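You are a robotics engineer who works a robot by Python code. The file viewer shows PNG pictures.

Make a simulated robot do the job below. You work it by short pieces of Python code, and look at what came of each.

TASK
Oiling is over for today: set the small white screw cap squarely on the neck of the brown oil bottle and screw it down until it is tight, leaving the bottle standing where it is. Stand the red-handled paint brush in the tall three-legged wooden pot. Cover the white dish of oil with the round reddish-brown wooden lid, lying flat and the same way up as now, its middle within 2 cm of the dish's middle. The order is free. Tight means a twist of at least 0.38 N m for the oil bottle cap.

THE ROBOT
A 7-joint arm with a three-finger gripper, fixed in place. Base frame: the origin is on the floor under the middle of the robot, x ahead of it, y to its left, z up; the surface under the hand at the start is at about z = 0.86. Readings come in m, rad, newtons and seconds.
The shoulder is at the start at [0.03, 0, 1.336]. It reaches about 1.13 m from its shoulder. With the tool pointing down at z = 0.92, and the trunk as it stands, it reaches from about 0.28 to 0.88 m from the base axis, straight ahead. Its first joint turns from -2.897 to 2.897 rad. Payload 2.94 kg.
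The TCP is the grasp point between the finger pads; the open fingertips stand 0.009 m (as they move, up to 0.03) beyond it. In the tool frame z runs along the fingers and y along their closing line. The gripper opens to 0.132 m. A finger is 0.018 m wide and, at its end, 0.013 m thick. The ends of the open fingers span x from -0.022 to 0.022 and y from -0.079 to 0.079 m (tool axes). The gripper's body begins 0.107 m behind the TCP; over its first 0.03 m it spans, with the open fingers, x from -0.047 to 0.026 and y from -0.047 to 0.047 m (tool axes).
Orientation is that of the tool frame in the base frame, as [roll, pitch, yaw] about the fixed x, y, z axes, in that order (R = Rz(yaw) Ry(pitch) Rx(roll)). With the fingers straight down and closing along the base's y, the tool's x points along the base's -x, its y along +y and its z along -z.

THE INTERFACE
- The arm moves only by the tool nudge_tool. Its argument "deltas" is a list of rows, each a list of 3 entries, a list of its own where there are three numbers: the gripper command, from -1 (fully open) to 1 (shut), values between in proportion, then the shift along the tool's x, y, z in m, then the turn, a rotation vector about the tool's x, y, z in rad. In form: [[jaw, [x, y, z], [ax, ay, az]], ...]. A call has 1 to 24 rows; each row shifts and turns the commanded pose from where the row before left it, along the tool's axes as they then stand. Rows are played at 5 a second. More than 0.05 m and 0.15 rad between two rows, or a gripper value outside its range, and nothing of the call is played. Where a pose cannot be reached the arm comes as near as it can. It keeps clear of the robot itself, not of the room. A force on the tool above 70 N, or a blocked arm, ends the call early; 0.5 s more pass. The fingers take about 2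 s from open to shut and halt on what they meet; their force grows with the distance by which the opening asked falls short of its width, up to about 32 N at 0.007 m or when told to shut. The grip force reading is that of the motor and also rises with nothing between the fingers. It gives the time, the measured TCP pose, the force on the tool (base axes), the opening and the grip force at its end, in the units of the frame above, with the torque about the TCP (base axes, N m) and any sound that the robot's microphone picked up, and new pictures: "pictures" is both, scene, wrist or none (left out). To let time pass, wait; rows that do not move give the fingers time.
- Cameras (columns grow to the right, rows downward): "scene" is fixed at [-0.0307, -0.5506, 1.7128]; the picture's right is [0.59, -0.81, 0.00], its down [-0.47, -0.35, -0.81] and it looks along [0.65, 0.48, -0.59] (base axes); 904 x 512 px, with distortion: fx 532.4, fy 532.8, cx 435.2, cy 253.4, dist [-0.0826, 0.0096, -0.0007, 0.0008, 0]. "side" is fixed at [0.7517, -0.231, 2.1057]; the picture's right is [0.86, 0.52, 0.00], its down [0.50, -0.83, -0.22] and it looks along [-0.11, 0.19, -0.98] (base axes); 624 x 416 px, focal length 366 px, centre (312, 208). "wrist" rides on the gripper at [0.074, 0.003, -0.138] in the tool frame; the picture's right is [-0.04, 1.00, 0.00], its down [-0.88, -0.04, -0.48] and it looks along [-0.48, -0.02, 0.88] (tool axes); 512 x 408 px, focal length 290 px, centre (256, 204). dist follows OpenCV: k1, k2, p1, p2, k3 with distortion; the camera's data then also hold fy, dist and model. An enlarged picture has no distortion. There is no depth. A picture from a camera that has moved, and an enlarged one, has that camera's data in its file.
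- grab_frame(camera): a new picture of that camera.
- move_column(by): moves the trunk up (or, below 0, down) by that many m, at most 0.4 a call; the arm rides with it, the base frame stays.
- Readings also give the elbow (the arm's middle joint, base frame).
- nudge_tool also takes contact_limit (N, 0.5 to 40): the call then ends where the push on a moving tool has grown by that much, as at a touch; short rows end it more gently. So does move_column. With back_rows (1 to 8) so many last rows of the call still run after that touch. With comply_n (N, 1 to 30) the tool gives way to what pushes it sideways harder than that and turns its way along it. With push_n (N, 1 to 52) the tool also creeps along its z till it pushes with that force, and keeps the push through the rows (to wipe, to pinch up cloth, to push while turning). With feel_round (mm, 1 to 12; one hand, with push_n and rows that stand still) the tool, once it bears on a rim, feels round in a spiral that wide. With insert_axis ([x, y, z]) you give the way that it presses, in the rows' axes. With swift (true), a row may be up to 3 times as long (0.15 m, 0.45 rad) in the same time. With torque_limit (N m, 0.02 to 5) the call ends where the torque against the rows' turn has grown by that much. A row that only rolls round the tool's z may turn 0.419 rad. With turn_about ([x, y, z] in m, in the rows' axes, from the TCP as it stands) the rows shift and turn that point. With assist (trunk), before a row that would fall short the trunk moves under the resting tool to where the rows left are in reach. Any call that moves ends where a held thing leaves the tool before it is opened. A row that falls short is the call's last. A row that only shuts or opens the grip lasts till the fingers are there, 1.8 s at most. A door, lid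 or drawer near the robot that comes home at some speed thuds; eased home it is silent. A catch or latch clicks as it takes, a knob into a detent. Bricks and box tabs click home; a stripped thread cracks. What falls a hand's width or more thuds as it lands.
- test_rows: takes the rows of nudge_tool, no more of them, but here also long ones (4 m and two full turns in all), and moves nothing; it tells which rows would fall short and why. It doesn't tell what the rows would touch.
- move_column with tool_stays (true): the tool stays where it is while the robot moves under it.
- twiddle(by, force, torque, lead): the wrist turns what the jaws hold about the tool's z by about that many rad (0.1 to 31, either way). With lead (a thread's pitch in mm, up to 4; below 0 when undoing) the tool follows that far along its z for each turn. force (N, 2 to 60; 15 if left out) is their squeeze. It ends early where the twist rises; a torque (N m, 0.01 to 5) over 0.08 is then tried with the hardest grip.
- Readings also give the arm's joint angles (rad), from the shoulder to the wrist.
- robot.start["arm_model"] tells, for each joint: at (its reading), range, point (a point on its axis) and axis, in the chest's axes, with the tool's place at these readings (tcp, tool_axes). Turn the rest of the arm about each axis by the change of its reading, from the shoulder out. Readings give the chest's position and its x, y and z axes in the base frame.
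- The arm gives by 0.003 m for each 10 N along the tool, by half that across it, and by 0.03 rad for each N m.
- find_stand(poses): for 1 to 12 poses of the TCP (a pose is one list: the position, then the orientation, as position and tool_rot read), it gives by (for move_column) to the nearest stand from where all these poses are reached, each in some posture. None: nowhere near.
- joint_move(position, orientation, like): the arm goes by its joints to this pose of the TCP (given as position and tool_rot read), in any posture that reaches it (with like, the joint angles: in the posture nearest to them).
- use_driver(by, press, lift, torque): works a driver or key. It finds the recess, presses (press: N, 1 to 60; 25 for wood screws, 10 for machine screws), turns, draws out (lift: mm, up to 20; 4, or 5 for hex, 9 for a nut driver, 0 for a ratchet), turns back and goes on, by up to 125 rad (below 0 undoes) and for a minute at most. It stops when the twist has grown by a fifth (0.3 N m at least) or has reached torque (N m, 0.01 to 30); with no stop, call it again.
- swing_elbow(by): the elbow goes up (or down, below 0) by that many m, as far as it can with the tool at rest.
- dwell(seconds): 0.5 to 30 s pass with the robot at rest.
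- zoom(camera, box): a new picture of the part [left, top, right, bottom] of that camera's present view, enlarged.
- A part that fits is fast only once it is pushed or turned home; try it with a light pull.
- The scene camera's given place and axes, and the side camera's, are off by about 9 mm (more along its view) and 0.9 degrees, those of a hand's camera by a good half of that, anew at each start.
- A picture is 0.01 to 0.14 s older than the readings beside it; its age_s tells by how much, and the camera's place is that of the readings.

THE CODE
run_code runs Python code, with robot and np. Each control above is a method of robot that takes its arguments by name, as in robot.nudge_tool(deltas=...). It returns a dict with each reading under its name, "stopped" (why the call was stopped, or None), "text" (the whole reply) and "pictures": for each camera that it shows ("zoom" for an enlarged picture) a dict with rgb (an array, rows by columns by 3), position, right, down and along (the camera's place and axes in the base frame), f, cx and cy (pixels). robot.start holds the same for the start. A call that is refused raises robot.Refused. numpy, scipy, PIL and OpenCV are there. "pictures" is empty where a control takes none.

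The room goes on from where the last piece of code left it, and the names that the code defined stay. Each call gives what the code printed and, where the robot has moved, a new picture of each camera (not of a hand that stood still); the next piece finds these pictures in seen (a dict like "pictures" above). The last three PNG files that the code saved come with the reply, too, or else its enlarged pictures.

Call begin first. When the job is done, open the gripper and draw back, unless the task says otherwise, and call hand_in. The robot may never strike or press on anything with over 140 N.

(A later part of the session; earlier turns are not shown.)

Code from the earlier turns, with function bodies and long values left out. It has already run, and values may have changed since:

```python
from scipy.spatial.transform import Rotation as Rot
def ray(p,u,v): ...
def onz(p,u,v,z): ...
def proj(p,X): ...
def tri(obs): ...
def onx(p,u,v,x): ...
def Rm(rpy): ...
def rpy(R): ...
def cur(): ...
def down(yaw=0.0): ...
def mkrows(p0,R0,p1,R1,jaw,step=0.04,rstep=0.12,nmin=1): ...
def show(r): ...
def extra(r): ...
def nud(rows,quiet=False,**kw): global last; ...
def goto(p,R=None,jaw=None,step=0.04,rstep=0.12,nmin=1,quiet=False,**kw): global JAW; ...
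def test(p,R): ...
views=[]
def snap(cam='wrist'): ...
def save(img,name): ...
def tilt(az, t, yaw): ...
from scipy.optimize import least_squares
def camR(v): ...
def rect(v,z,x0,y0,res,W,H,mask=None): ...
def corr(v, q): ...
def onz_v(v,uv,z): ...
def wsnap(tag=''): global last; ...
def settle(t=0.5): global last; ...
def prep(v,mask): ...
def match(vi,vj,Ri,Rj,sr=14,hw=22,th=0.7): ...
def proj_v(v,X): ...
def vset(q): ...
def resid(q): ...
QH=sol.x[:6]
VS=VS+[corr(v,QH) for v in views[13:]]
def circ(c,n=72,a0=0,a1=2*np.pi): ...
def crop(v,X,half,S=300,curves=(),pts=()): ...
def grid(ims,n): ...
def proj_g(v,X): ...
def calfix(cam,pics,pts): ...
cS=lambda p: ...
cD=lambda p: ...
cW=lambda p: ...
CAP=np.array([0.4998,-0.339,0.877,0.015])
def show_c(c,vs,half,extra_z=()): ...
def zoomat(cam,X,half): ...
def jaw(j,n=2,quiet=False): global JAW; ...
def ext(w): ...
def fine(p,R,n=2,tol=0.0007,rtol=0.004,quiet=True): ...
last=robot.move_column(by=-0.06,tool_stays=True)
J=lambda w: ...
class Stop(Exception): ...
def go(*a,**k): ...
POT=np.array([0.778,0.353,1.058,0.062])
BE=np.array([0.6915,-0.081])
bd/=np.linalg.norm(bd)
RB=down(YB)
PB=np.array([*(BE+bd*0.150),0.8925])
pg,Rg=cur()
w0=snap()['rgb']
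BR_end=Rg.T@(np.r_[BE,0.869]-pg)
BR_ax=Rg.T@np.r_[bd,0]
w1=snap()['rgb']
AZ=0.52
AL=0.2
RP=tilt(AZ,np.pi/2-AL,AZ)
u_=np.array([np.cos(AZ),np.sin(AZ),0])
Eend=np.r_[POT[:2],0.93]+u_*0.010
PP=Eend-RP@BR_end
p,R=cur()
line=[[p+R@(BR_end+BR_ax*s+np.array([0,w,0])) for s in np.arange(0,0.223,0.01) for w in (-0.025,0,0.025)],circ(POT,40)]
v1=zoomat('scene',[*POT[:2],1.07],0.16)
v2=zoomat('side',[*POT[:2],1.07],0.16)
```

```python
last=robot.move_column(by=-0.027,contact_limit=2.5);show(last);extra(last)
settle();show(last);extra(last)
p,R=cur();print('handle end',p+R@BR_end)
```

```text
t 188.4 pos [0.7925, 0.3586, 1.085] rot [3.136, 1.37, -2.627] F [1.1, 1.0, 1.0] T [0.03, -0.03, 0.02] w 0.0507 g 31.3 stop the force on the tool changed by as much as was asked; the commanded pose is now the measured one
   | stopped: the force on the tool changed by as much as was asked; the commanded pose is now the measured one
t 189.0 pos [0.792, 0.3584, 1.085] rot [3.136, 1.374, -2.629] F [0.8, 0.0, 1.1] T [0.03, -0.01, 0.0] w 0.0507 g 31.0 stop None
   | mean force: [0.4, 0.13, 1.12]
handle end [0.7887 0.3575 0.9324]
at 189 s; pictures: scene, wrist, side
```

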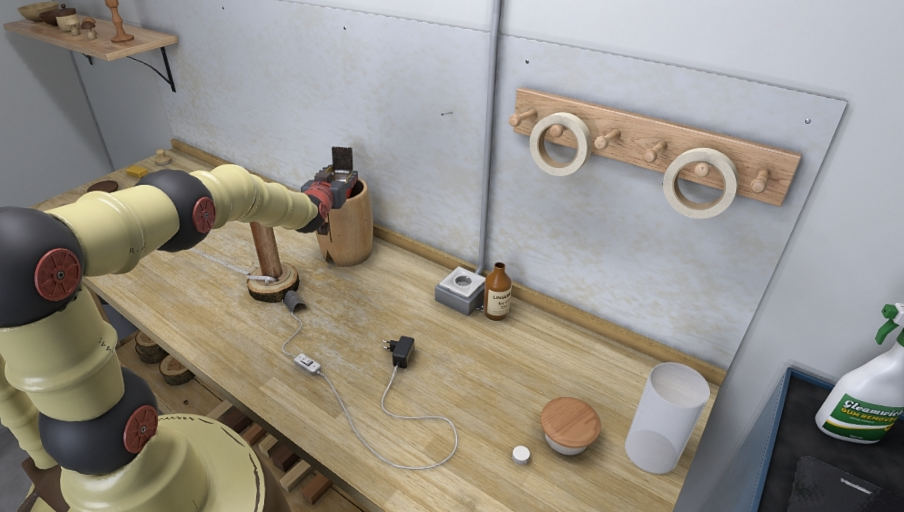

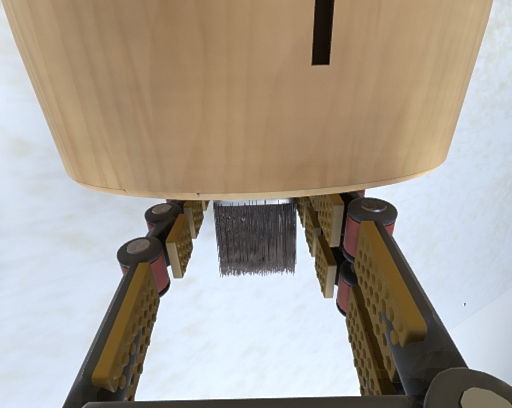

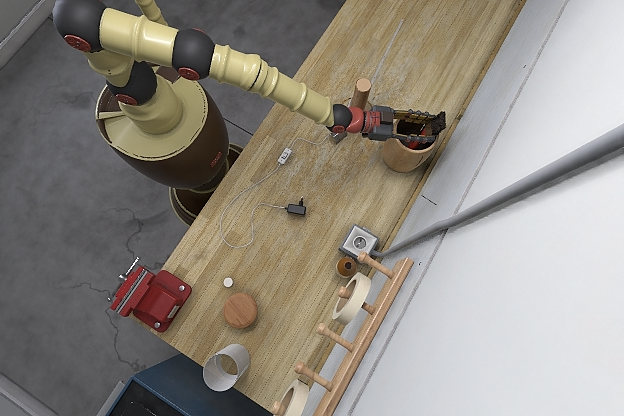

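```python
jaw(J(0.066),5);settle(1);show(last);extra(last)
v2=zoomat('side',[*POT[:2],1.07],0.16)
last=robot.move_column(by=0.03,contact_limit=4);show(last)
p,R=cur()
go(p-R[:,2]*0.05+[0,0,0.03],R,step=0.01,contact_limit=4)
p,R=cur()
go(p-R[:,2]*0.04+[0,0,0.10],R,step=0.02);settle(1)
v3=zoomat('side',[*POT[:2],1.07],0.16)
save(grid([crop(v,[*POT[:2],1.07],0.15,700,[circ(POT,40)]) for v in (v2,v3)],2),'a.png')
print(last['text'])
```

```text
t 190.5 pos [0.7913, 0.3586, 1.0841] rot [3.136, 1.372, -2.625] F [0.4, 0.4, -0.4] T [-0.02, 0.0, -0.01] w 0.066 g 0.1 stop None
   | mean force: [0.03, 0.08, 0.33]
   | joints allow a turn about the tool's z of: [5.76, 0.0]
t 191.5 pos [0.7913, 0.3587, 1.0841] rot [3.136, 1.372, -2.625] F [-0.6, -0.1, 0.3] T [0.01, 0.04, 0.01] w 0.066 g 0.1 stop None
   | mean force: [-0.16, 0.28, -0.44]
t 194.2 pos [0.7932, 0.3584, 1.1146] rot [3.137, 1.374, -2.626] F [0.7, 0.1, 0.5] T [-0.01, 0.02, 0.01] w 0.066 g 0.0 stop None
t 197.2 pos [0.7497, 0.3337, 1.1525] rot [3.137, 1.372, -2.625] F [-1.0, 0.9, -0.6] T [-0.02, 0.01, -0.01] w 0.066 g 0.0 stop None
   | joints allow a turn about the tool's z of: [5.934, 0.0]
t 198.8 pos [0.7154, 0.3146, 1.2616] rot [3.137, 1.372, -2.625] F [-0.2, 0.0, 0.0] T [-0.02, 0.03, 0.03] w 0.066 g 0.0 stop None
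   | joints allow a turn about the tool's z of: [5.934, -0.175]
t: 199.8
position: [0.715, 0.3146, 1.2616]
tool_rot: [3.137, 1.372, -2.625]
wrist_force: [-1.2, 0.4, -0.2]
mean force: [0.09, -0.15, 0.0]
wrist_torque: [-0.01, 0.01, -0.02]
width: 0.066
grasp_force: 0.0
joint angles: [-0.379, -0.476, 1.635, 0.984, 2.772, 0.4, -2.826]
elbow: [0.1418, 0.0437, 1.5058]
trunk travel left (down, up): [-0.319, 0.221]
chest position: [0.0034, 0.0026, 1.2543]
chest axes: [[1.0, 0.0, -0.0034], [0.0, 1.0, -0.0021], [0.0034, 0.0021, 1.0]]
at 200 s; pictures: scene, wrist, side, a.png
```

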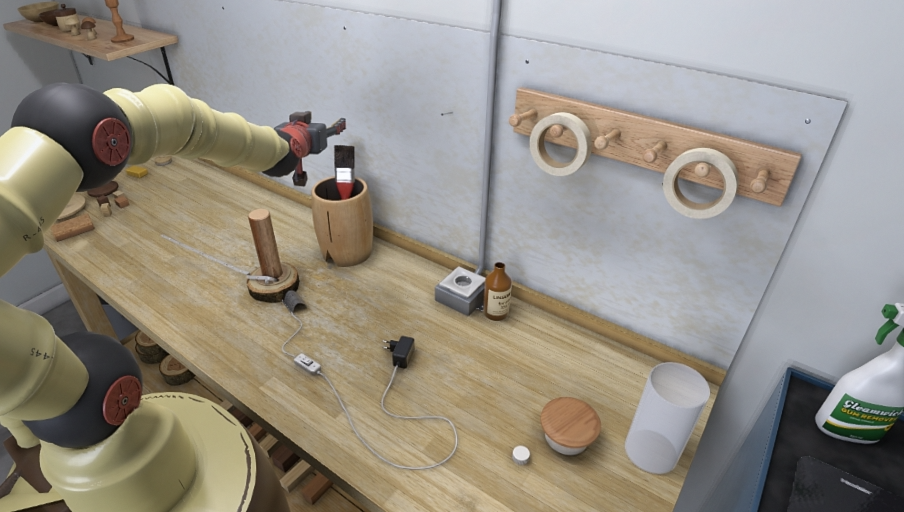

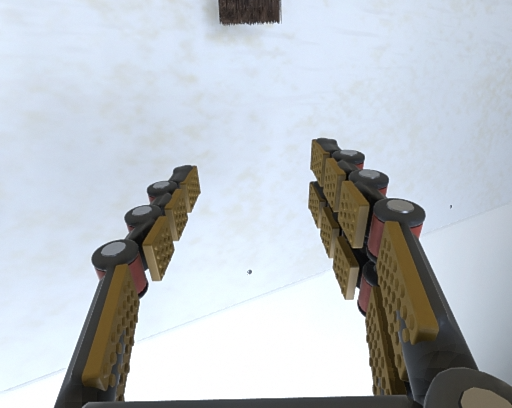

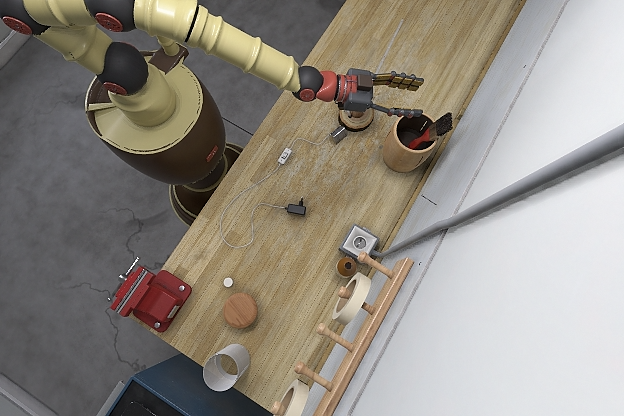

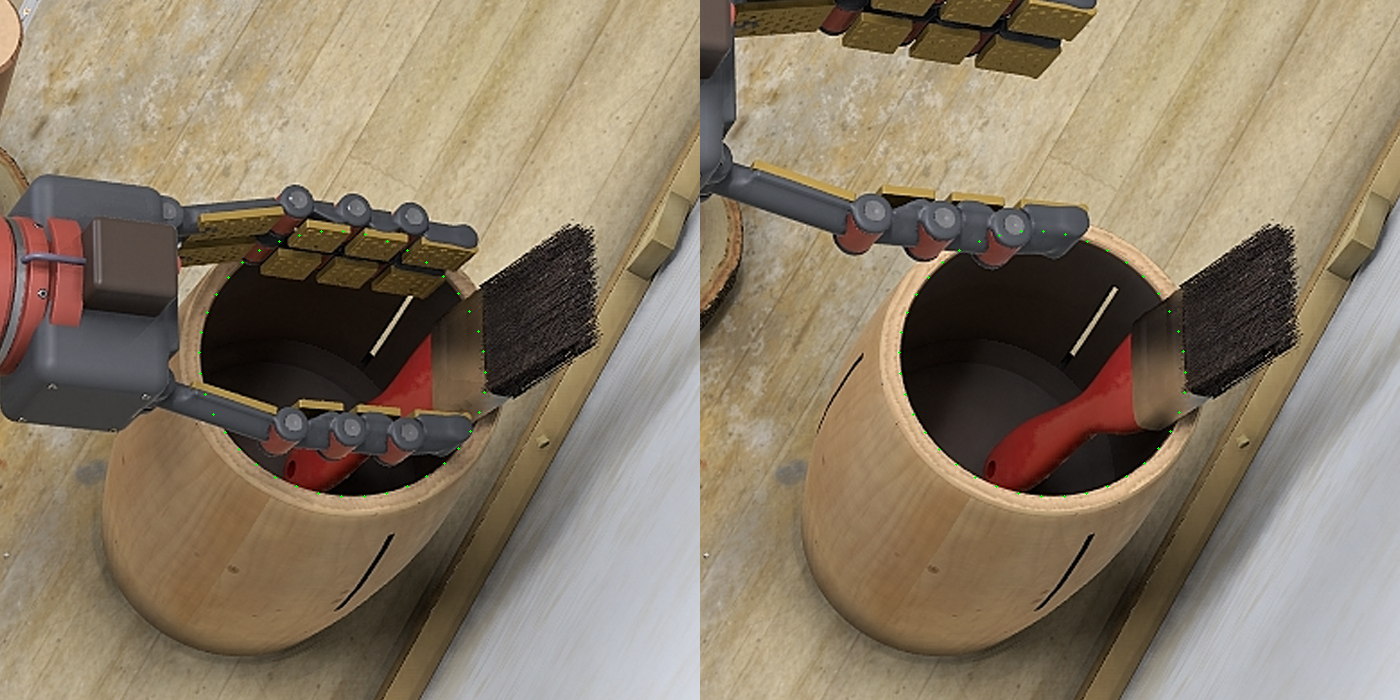

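```python
p,R=cur()
go([0.62,0.2,1.33],tilt(0.35,1.2,0.35),step=0.03,rstep=0.08);print(last['joint angles'])
last=robot.joint_move(position=[0.52,0.0,1.2],orientation=[float(x) for x in rpy(down(0))],like=[0,0.1,0.7,1.5,0,0.8,0]);show(last);extra(last);print(last['joint angles'])
go([0.5,0.1,1.15],down(0));settle()
vB=zoomat('scene',[0.805,-0.1035,0.94],0.095)
B0=vB;B0d=zoomat('side',[0.805,-0.1035,0.96],0.08)
NX,NY=0.805,-0.1035
prof=[(1.0026,0.012),(0.983,0.012),(0.955,0.029),(0.865,0.029)]
ims=[crop(v,[NX,NY,0.94],0.085,500,[circ([NX,NY,z,r],24) for z,r in prof]) for v in (vB,VS[10],VS[13])]
vT=zoomat('scene',[0.83,-0.17,1.31],0.1);vT2=zoomat('side',[0.83,-0.17,1.31],0.1)
def ring(x,y,z,r,n=40):
    a=np.linspace(0,2*np.pi,n,endpoint=False);return np.c_[np.full(n,x),y+r*np.cos(a),z+r*np.sin(a)]
ims+=[crop(v,[0.83,-0.17,1.31],0.1,500,[ring(0.822,-0.195,1.304,0.057),ring(0.847,-0.195,1.304,0.057),ring(0.804,-0.112,1.34,0.0125,12)]) for v in (vT,vT2,VS[14])]
save(grid(ims,3),'a.png')
```

```text
t 202.3 pos [0.6222, 0.1987, 1.3296] rot [3.136, 1.2, -2.799] F [-0.8, 0.5, -1.3] T [-0.04, 0.0, 0.02] w 0.066 g 0.1 stop None
   | joints allow a turn about the tool's z of: [5.76, -2.443]
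[-0.304, -0.876, 1.419, 1.466, 2.581, 0.082, -2.597]
t 206.7 pos [0.5204, 0.0001, 1.2001] rot [-3.14, -0.002, -3.139] F [-0.3, 0.3, 0.3] T [0.0, 0.01, -0.05] w 0.066 g 0.1 stop None
[0.003, -0.101, 0.571, 1.669, 0.0, 1.004, -0.003]
t 207.7 pos [0.4998, 0.0984, 1.1505] rot [-3.136, -0.004, 3.142] F [-0.1, 0.5, -0.2] T [0.03, 0.01, -0.02] w 0.066 g 0.2 stop None
   | joints allow a turn about the tool's z of: [2.793, -3.142]
at 208 s; pictures: scene, wrist, side, a.png
```

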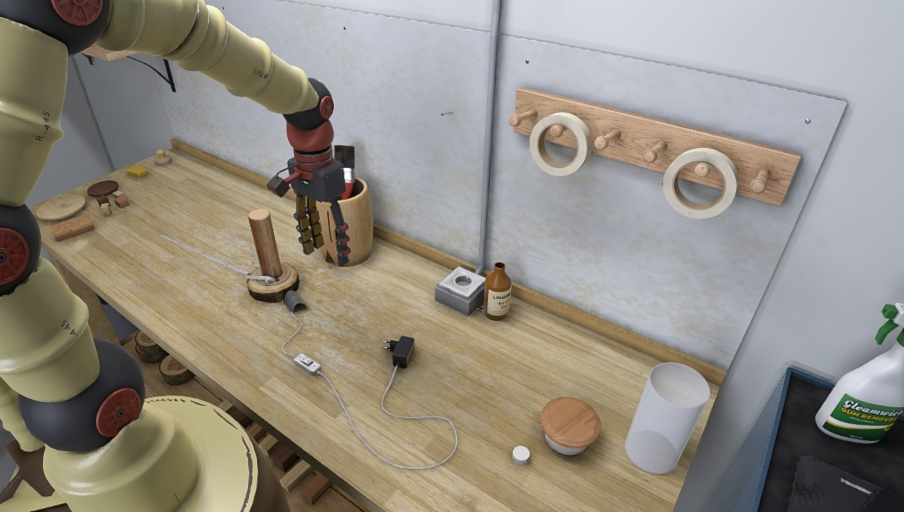

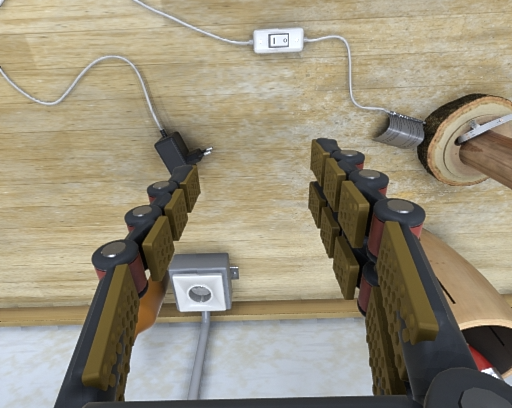

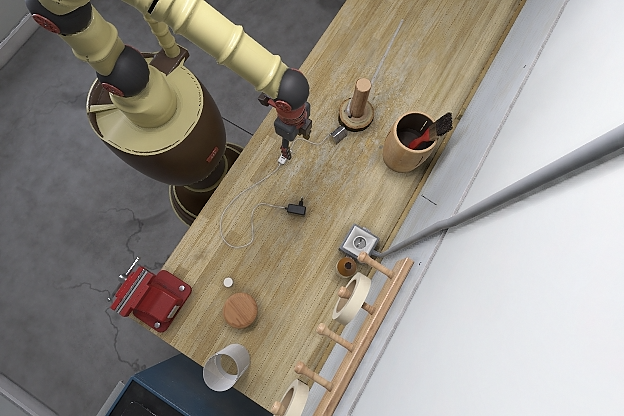

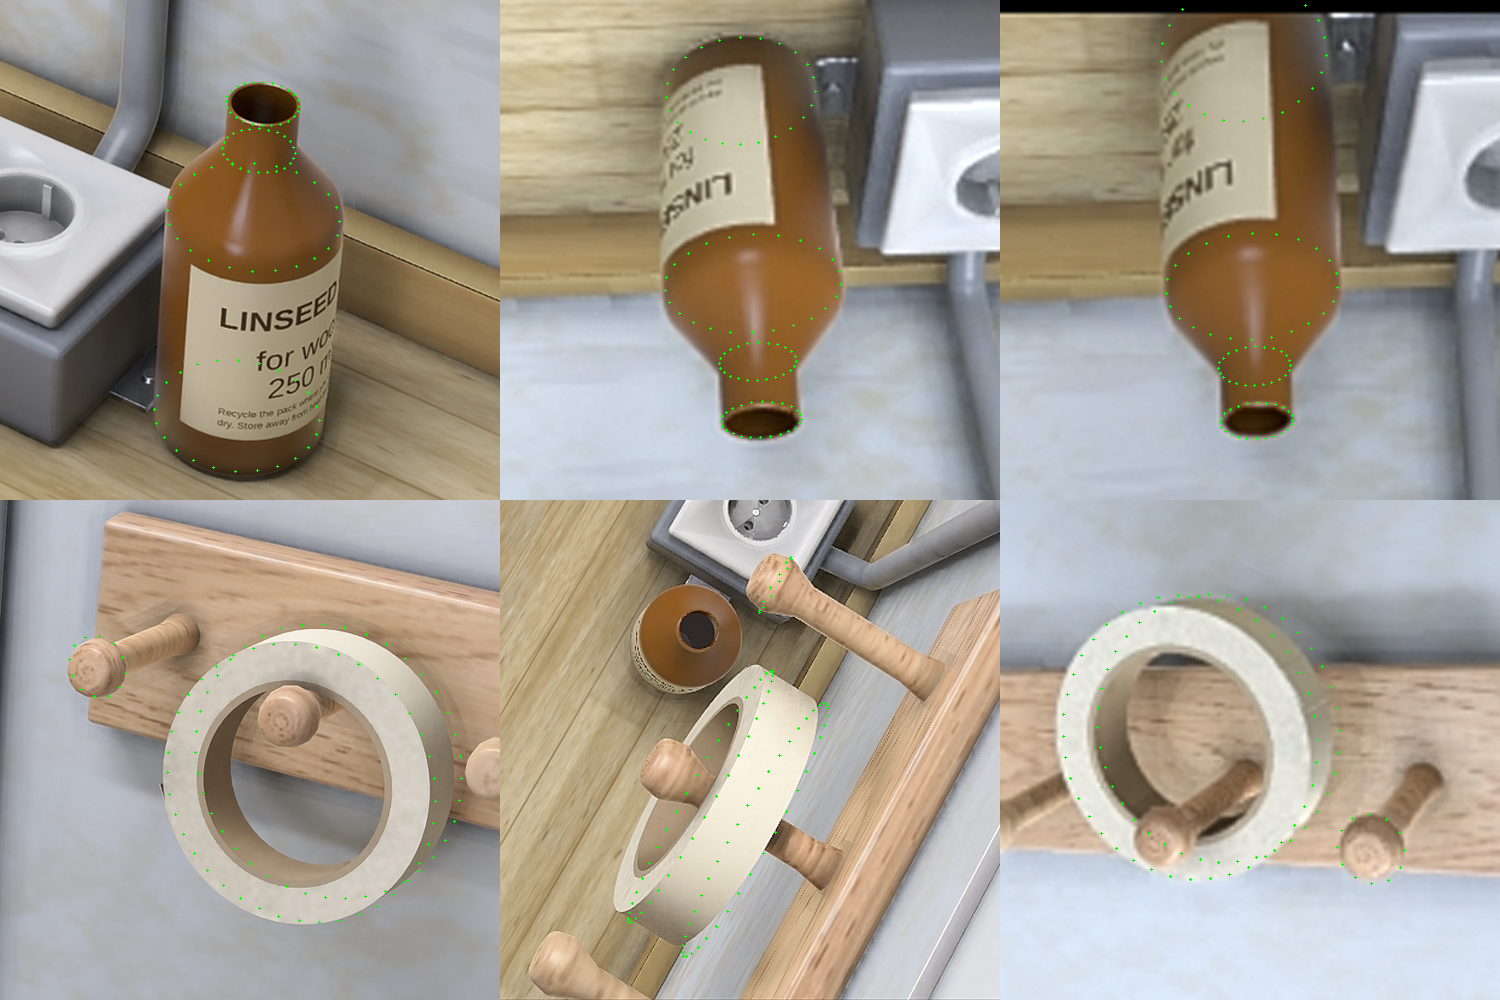

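```python
TH=0.28
def RC(yaw,th=None): return tilt(yaw,TH if th is None else th,yaw)
YC=-0.55
go([0.47,-0.28,1.0],RC(YC),jaw=J(0.055))
ZC=0.025
Cg=np.array([CAP[0],CAP[1],0.8725])
PC=Cg-RC(YC)[:,2]*ZC
go(PC-RC(YC)[:,2]*0.035,RC(YC),step=0.02)
fine(PC-RC(YC)[:,2]*0.035,RC(YC),n=2)
vc1=zoomat('wrist',CAP[:3],0.04);p,R=cur()
vc2=zoomat('scene',CAP[:3],0.06)
save(grid([crop(v,CAP[:3],0.03,700,[circ(CAP,40),circ([*CAP[:2],0.862,0.015],40)]) for v in (vc1,vc2)],2),'a.png')
print(last['joint angles'])
```

```text
t 211.6 pos [0.4696, -0.2807, 0.9972] rot [3.136, 0.282, 2.586] F [0.1, -0.2, -0.3] T [-0.04, 0.01, -0.02] w 0.0549 g 0.0 stop None
   | joints allow a turn about the tool's z of: [2.967, -2.967]
t 213.0 pos [0.4854, -0.3284, 0.9328] rot [3.136, 0.282, 2.586] F [-0.6, 0.0, -0.6] T [0.01, -0.01, -0.02] w 0.0549 g 0.2 stop None
   | joints allow a turn about the tool's z of: [3.316, -2.793]
fine err [-0.664   1.1331 -0.7633] [-2.7314  4.004   5.1425]
[0.639, 0.161, 0.871, 1.607, 0.101, 0.222, -0.19]
at 216 s; pictures: scene, wrist, side, a.png
```

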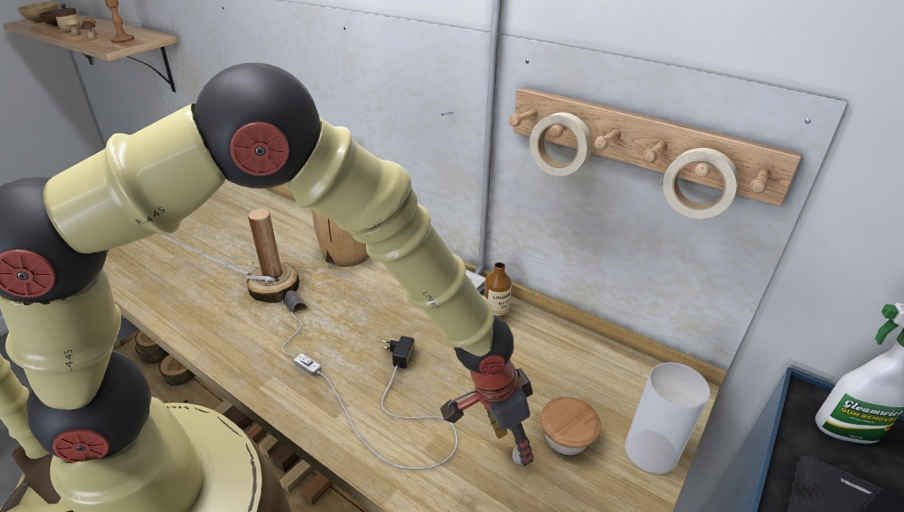

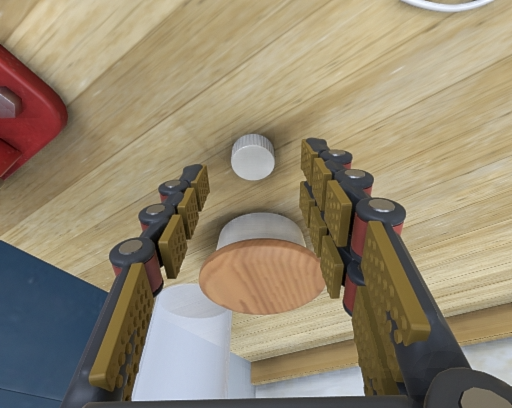

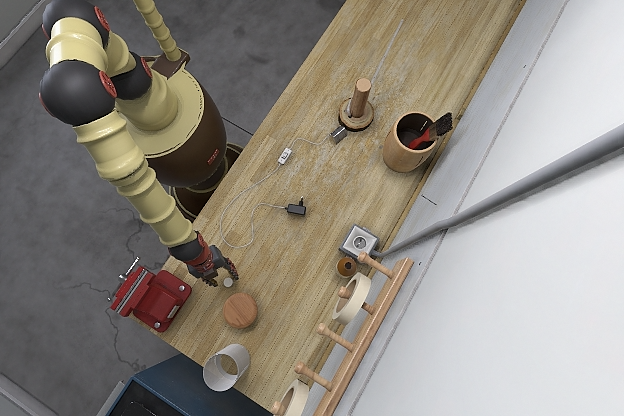

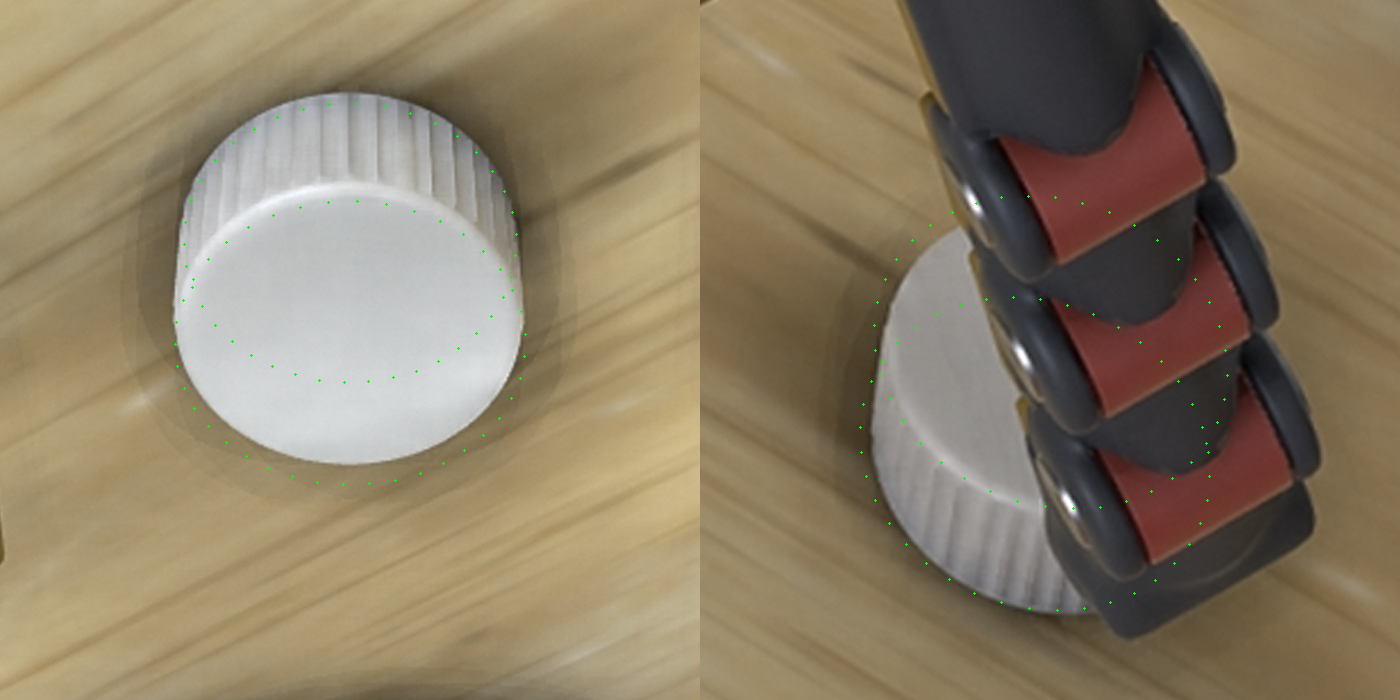

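```python
CAP=np.array([0.4998,-0.339,0.8745,0.0148]);HC=0.0142
Cg=np.array([CAP[0],CAP[1],0.8718]);R_=RC(YC)
PC=Cg-R_[:,2]*ZC
go(PC+[0,0,0.004],R_,step=0.004,contact_limit=4,jaw=J(0.046))
fine(PC+[0,0,0.003],R_,n=2)
p,R=cur()
r=goto([PC[0],PC[1],PC[2]],R_,step=0.001,contact_limit=2.5);settle();show(last);extra(last)
p,R=cur();print('err',(p-PC)*1000,'cap in tool',R.T@(Cg-p))
BOX=[206,130,306,230]
def capzoom(): return cW(robot.zoom(camera='wrist',box=BOX)['pictures']['zoom'])
vc1=capzoom()
save(grid([crop(v,CAP[:3],0.03,700,[circ(CAP,40),circ([*CAP[:2],CAP[2]-HC,CAP[3]],40)],[p+R[:,2]*ZC]) for v in (vc1,zoomat('scene',CAP[:3],0.06))],2),'a.png')
```

```text
t 217.9 pos [0.4942, -0.3362, 0.9007] rot [3.137, 0.278, 2.586] F [-1.0, -0.3, -0.5] T [0.01, -0.02, 0.01] w 0.0458 g 0.2 stop None
   | joints allow a turn about the tool's z of: [3.84, -2.793]
fine err [0.39   0.0888 0.8736] [-1.0072 -0.5566  3.2433]
t 221.8 pos [0.4946, -0.3355, 0.8959] rot [-3.141, 0.281, 2.595] F [-0.4, -0.4, -0.1] T [0.01, 0.01, 0.0] w 0.0458 g 0.2 stop None
   | joints allow a turn about the tool's z of: [3.84, -2.793]
t 222.3 pos [0.4943, -0.3358, 0.8966] rot [-3.141, 0.281, 2.595] F [-0.3, -0.2, -0.7] T [-0.02, 0.0, 0.01] w 0.0458 g 0.1 stop None
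   | mean force: [0.12, 0.13, -0.17]
err [ 0.39   -0.4112  0.7736] cap in tool [0.0008 0.0001 0.0256]
at 222 s; pictures: scene, wrist, side, a.png
```

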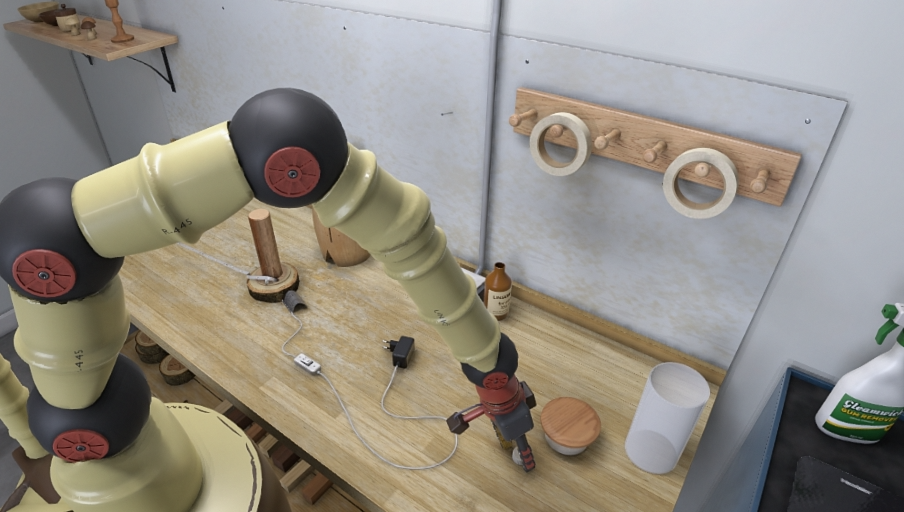

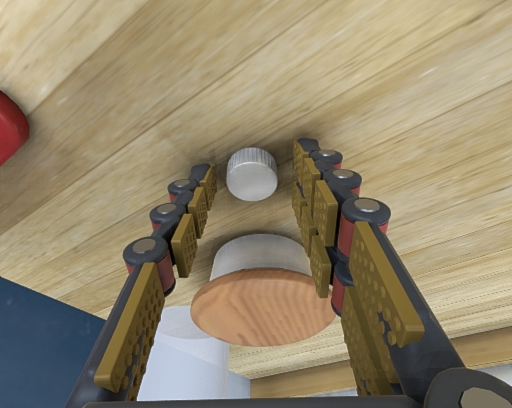

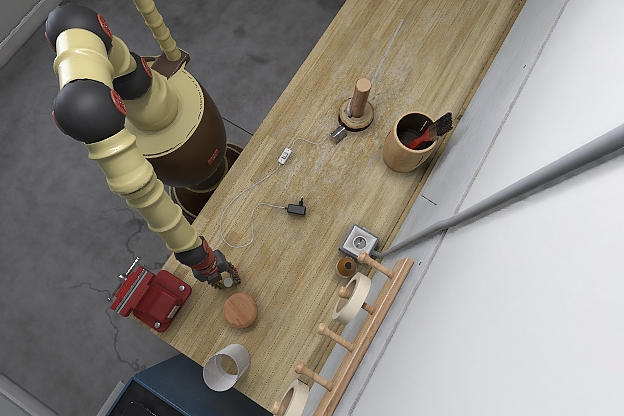

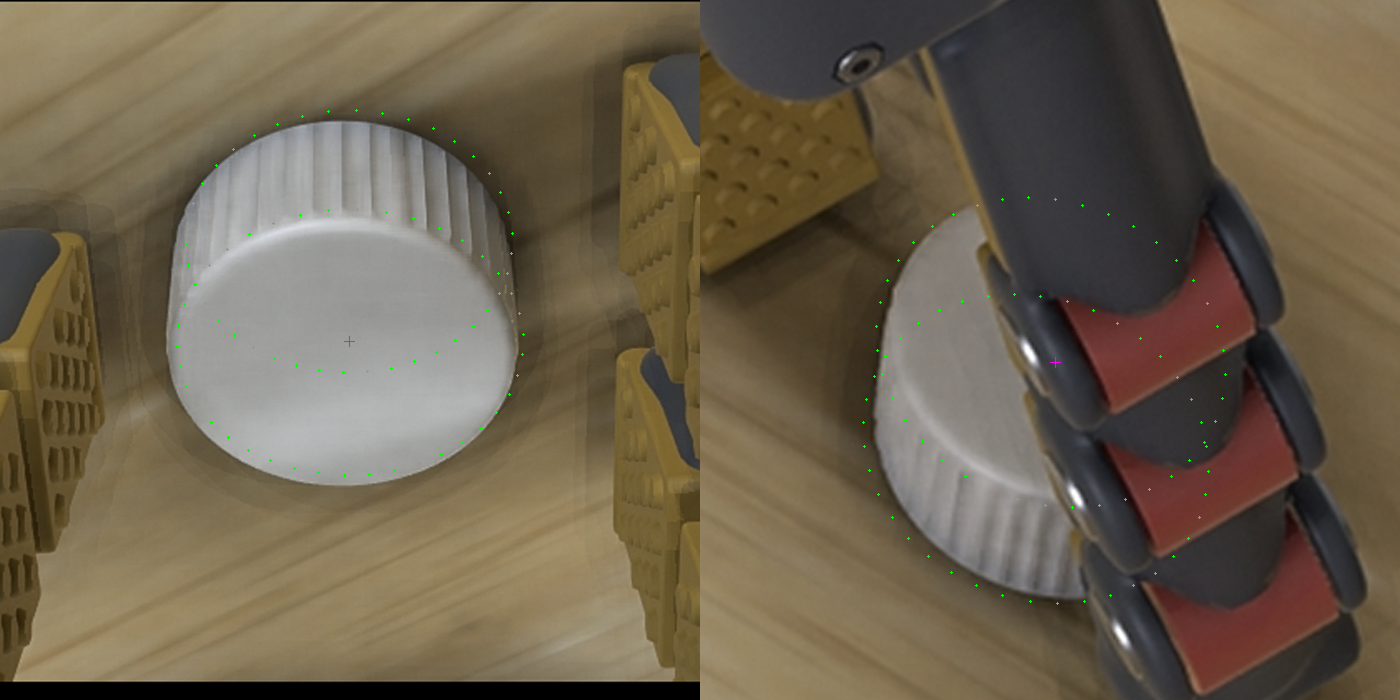

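```python
pg0,Rg0=cur()
jaw(J(0.035),3)
jaw(1,5);settle();show(last);extra(last)
pg,Rg=cur();vc2=capzoom()
go(pg+[0,0,0.008],Rg,step=0.003);settle(1);show(last);extra(last)
vc3=capzoom()
save(np.hstack([vc1['rgb'],vc2['rgb'],vc3['rgb']]),'a.png')
```

```text
t 223.4 pos [0.494, -0.3357, 0.8962] rot [-3.141, 0.279, 2.595] F [0.7, -0.3, 0.8] T [0.0, 0.01, -0.01] w 0.035 g 0.0 stop None
   | mean force: [-0.13, 0.05, 0.08]
   | joints allow a turn about the tool's z of: [3.84, -2.793]
t 225.4 pos [0.4939, -0.336, 0.896] rot [-3.14, 0.278, 2.595] F [0.3, -1.2, -1.0] T [0.0, 0.02, 0.0] w 0.0292 g 31.9 stop None
   | mean force: [0.09, 0.05, 0.03]
   | joints allow a turn about the tool's z of: [3.84, -2.793]
t 225.9 pos [0.4939, -0.336, 0.896] rot [-3.14, 0.278, 2.595] F [-0.3, -0.1, 0.0] T [-0.03, 0.02, -0.01] w 0.0292 g 32.1 stop None
   | mean force: [0.09, -0.05, -0.22]
t 227.0 pos [0.4941, -0.3353, 0.9029] rot [-3.14, 0.278, 2.595] F [0.9, 0.4, -0.2] T [0.0, -0.04, -0.04] w 0.0292 g 32.5 stop None
   | joints allow a turn about the tool's z of: [3.665, -2.793]
t 228.0 pos [0.4945, -0.3351, 0.9033] rot [-3.14, 0.278, 2.595] F [-0.3, 0.1, -0.2] T [0.03, 0.0, 0.02] w 0.0292 g 31.8 stop None
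   | mean force: [-0.17, -0.14, -0.09]
at 228 s; pictures: scene, wrist, side, a.png
```

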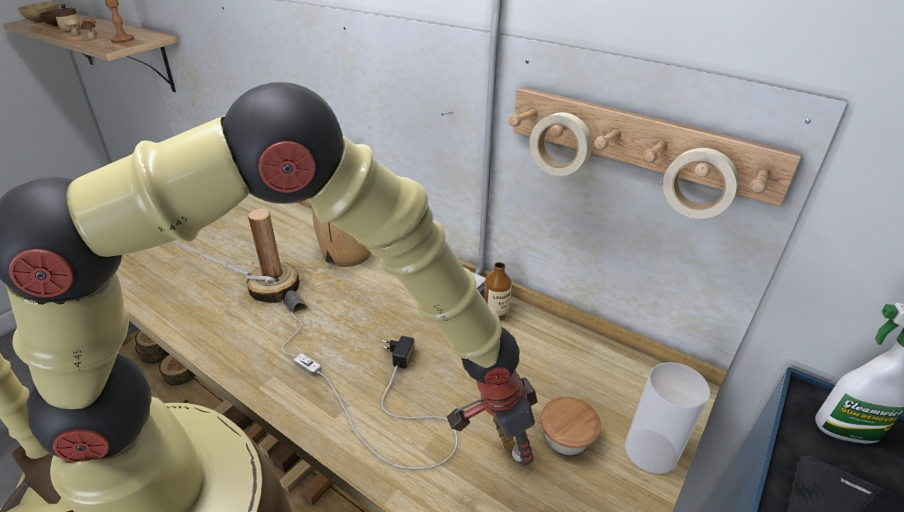

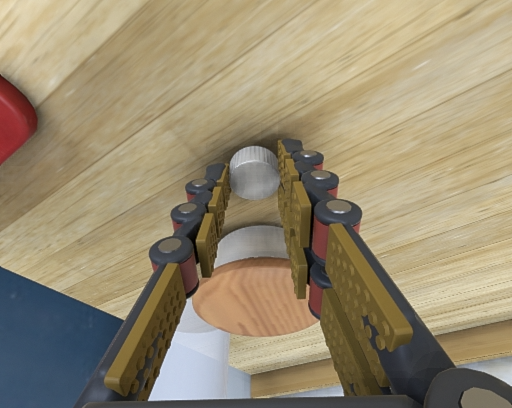

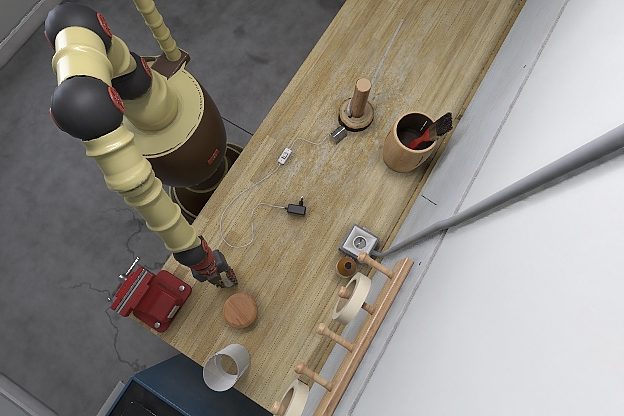

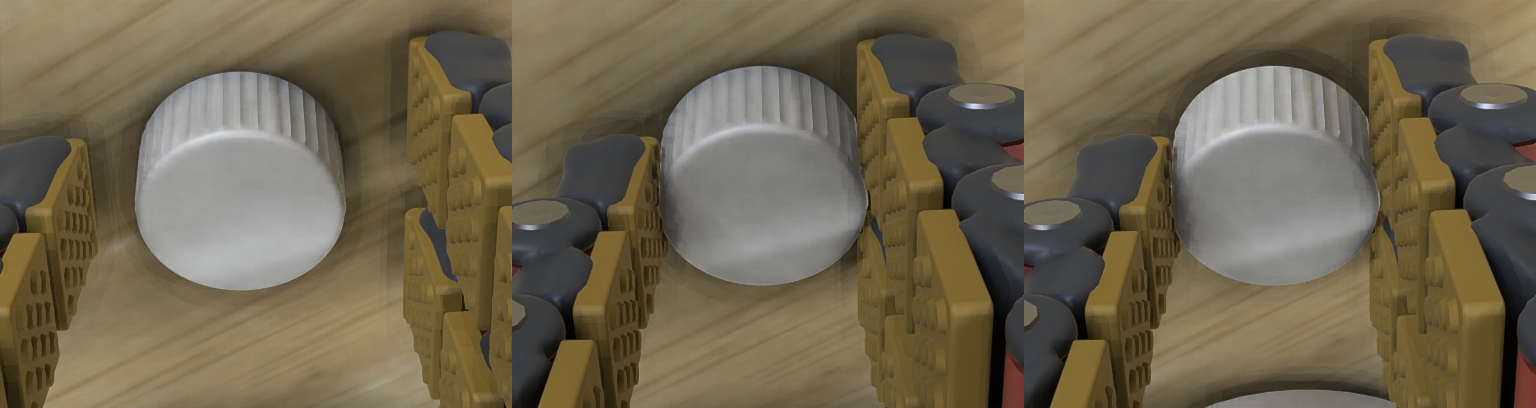

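```python
UP=Rg.T@np.array([0,0,1.]);print('up in tool',UP)
# nominal camera-in-tool (mean of all views)
cp=np.mean([v['tcp'][1].T@(v['position']-v['tcp'][0]) for v in views[9:]+views[:9]],0)
cr=Rot.from_matrix([v['tcp'][1].T@camR(v) for v in views]).mean().as_matrix()
def intool(v):
    w=dict(v);w['position']=cp;w['right'],w['down'],w['along']=cr.T;return corr(w,QH)
def circ3(c,n_,r,N=60):
    a=np.cross(n_,[0,1,0]);a/=np.linalg.norm(a);b=np.cross(n_,a);t=np.linspace(0,2*np.pi,N,endpoint=False)
    return c+r*(np.outer(np.cos(t),a)+np.outer(np.sin(t),b))
vt=intool(vc3)
def bbox(q):
    cb=q[:3];T=proj_v(vt,circ3(cb+UP*q[4],UP,q[3],360));B=proj_v(vt,circ3(cb,UP,q[3],360))
    return np.array([T[:,0].min(),T[:,0].max(),T[:,1].max(),T[:,1].min(),B[:,1].min()])
obs=np.array([148,356,285,121,66.])
s=least_squares(lambda q:np.r_[bbox(q)-obs,(q[:3]@UP+0.0357)/0.0005],[0,0,0.036,0.015,0.014],x_scale=0.001);print(s.x,s.fun)
CB=s.x[:3];RCAP,HC=s.x[3:]
save(crop(vt,CB+UP*0.007,0.03,700,[circ3(CB,UP,RCAP),circ3(CB+UP*HC,UP,RCAP)]),'a.png')
def Rlev(yaw):
    # tool attitude that keeps the held cap level
    R=RC(yaw);u=R@UP;ax=np.cross(u,[0,0,1.]);return Rot.from_rotvec(ax).as_matrix()@R
def Pcap(cb,yaw): return np.array(cb)-Rlev(yaw)@CB
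p,R=cur()
go(p+[-0.01,0.01,0.08],R,step=0.02)
go(Pcap([0.68,-0.11,1.02],0.0),Rlev(0.0),step=0.03);settle();print(last['text'])
for y in (0.7,0,-0.8,-1.5):
    test(Pcap([NX,NY,0.995],y),Rlev(y))
```

```text
up in tool [-0.2744 -0.0015 -0.9616]
[0.0018 0.0015 0.0366 0.0152 0.0137] [-0.8567  0.8587 -1.1853  1.0469  0.      0.    ]
t 229.5 pos [0.4829, -0.3261, 0.9834] rot [-3.14, 0.278, 2.595] F [-0.3, -0.1, 0.9] T [-0.04, 0.04, -0.01] w 0.0292 g 31.8 stop None
   | joints allow a turn about the tool's z of: [3.142, -2.793]
t 232.8 pos [0.6739, -0.1132, 1.0553] rot [-3.139, 0.278, 3.14] F [-0.1, -0.5, 0.6] T [-0.01, 0.04, 0.02] w 0.0292 g 32.0 stop None
   | joints allow a turn about the tool's z of: [3.142, -2.618]
t: 233.3
position: [0.6739, -0.1132, 1.0553]
tool_rot: [-3.139, 0.278, 3.14]
wrist_force: [-0.2, -0.5, 0.5]
mean force: [-0.04, -0.36, -0.24]
wrist_torque: [-0.01, 0.0, -0.01]
width: 0.0292
grasp_force: 32.0
joint angles: [0.195, 0.199, 0.668, 1.443, 0.096, 0.557, -0.269]
elbow: [0.2681, -0.045, 1.5663]
trunk travel left (down, up): [-0.294, 0.246]
chest position: [0.0061, 0.0003, 1.2291]
chest axes: [[1.0, 0.0, -0.0048], [0.0, 1.0, -0.0001], [0.0048, 0.0001, 1.0]]
every row is in reach
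every row is in reach
every row is in reach
every row is in reach
at 233 s; pictures: scene, wrist, side, a.png
```

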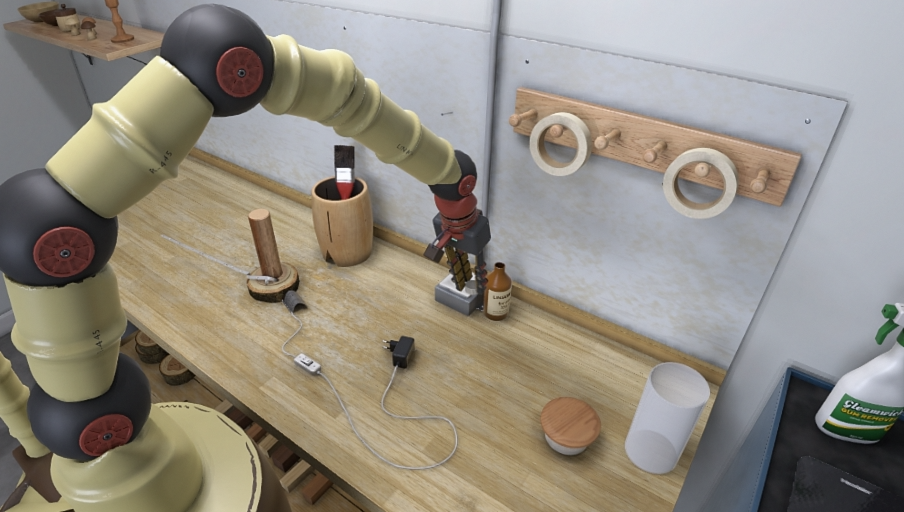

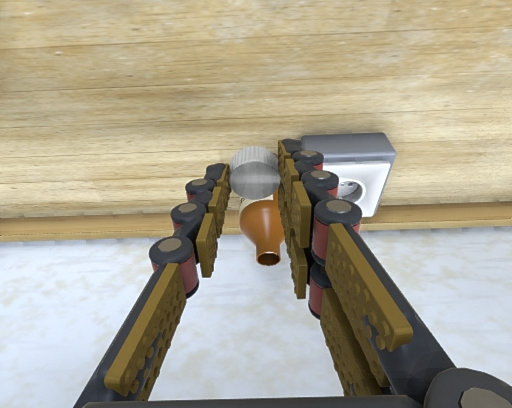

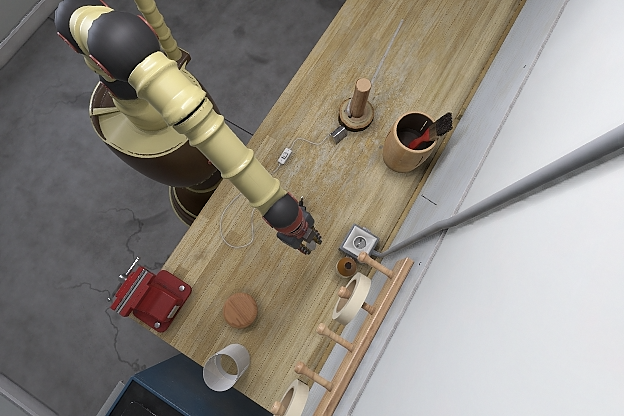

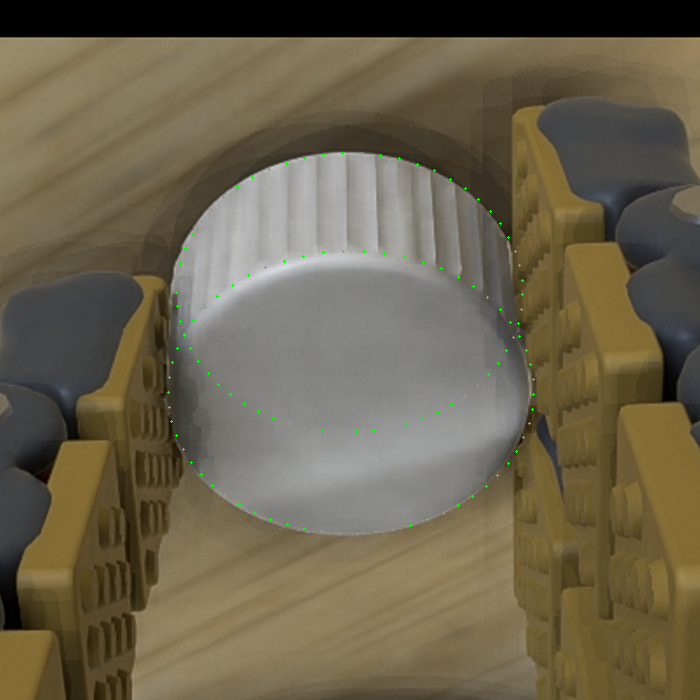

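```python
NZ=1.0016
def capnow():
    p,R=cur();return p+R@CB,R@UP
def look(name='a.png',half=0.04,side=False):
    cb,up=capnow();print('cap bottom',cb,'off mm',(cb-[NX,NY,NZ])*1000,'tilt',up[:2])
    vw=cW(robot.zoom(camera='wrist',box=[196,105,316,225])['pictures']['zoom']);vs=zoomat('scene',[NX,NY,NZ],0.045)
    cv_=[circ([NX,NY,NZ,0.0118],30),circ3(cb,up,RCAP,30),circ3(cb+up*HC,up,RCAP,30)]
    vv=[vw,vs]+([zoomat('side',[NX,NY,NZ],0.06)] if side else [])
    save(grid([crop(v,[NX,NY,NZ+0.004],half,600 if side else 750,cv_) for v in vv],len(vv)),name)
    return vv
go(Pcap([0.765,NY,1.016],0.0),Rlev(0.0),step=0.015);settle()
vn1=cW(robot.zoom(camera='wrist',box=[196,130,316,250])['pictures']['zoom'])
save(crop(vn1,[NX,NY,NZ],0.03,600,[circ([NX,NY,NZ,0.0118],30)]),'b.png')
go(Pcap([NX,NY,1.015],0.0),Rlev(0.0),step=0.008,contact_limit=3)
fine(Pcap([NX,NY,1.015],0.0),Rlev(0.0),n=2)
L1=look(half=0.033)
```

```text
t 235.1 pos [0.7559, -0.1017, 1.0518] rot [3.14, 0.281, 3.139] F [-0.8, -0.4, 0.7] T [-0.01, 0.0, 0.03] w 0.0292 g 31.7 stop None
   | joints allow a turn about the tool's z of: [3.142, -2.793]
t 237.8 pos [0.7963, -0.1043, 1.0518] rot [-3.139, 0.276, -3.141] F [-0.1, -0.6, 0.8] T [0.02, 0.04, 0.02] w 0.0292 g 31.8 stop None
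   | joints allow a turn about the tool's z of: [3.142, -2.793]
fine err [-0.2098  0.0961  0.6   ] [ 0.9616 -0.0006 -1.7568]
cap bottom [ 0.8048 -0.1034  1.0156] off mm [-0.2073  0.1159 14.0014] tilt [-0.    -0.001]
at 240 s; pictures: scene, wrist, side, b.png, a.png
```

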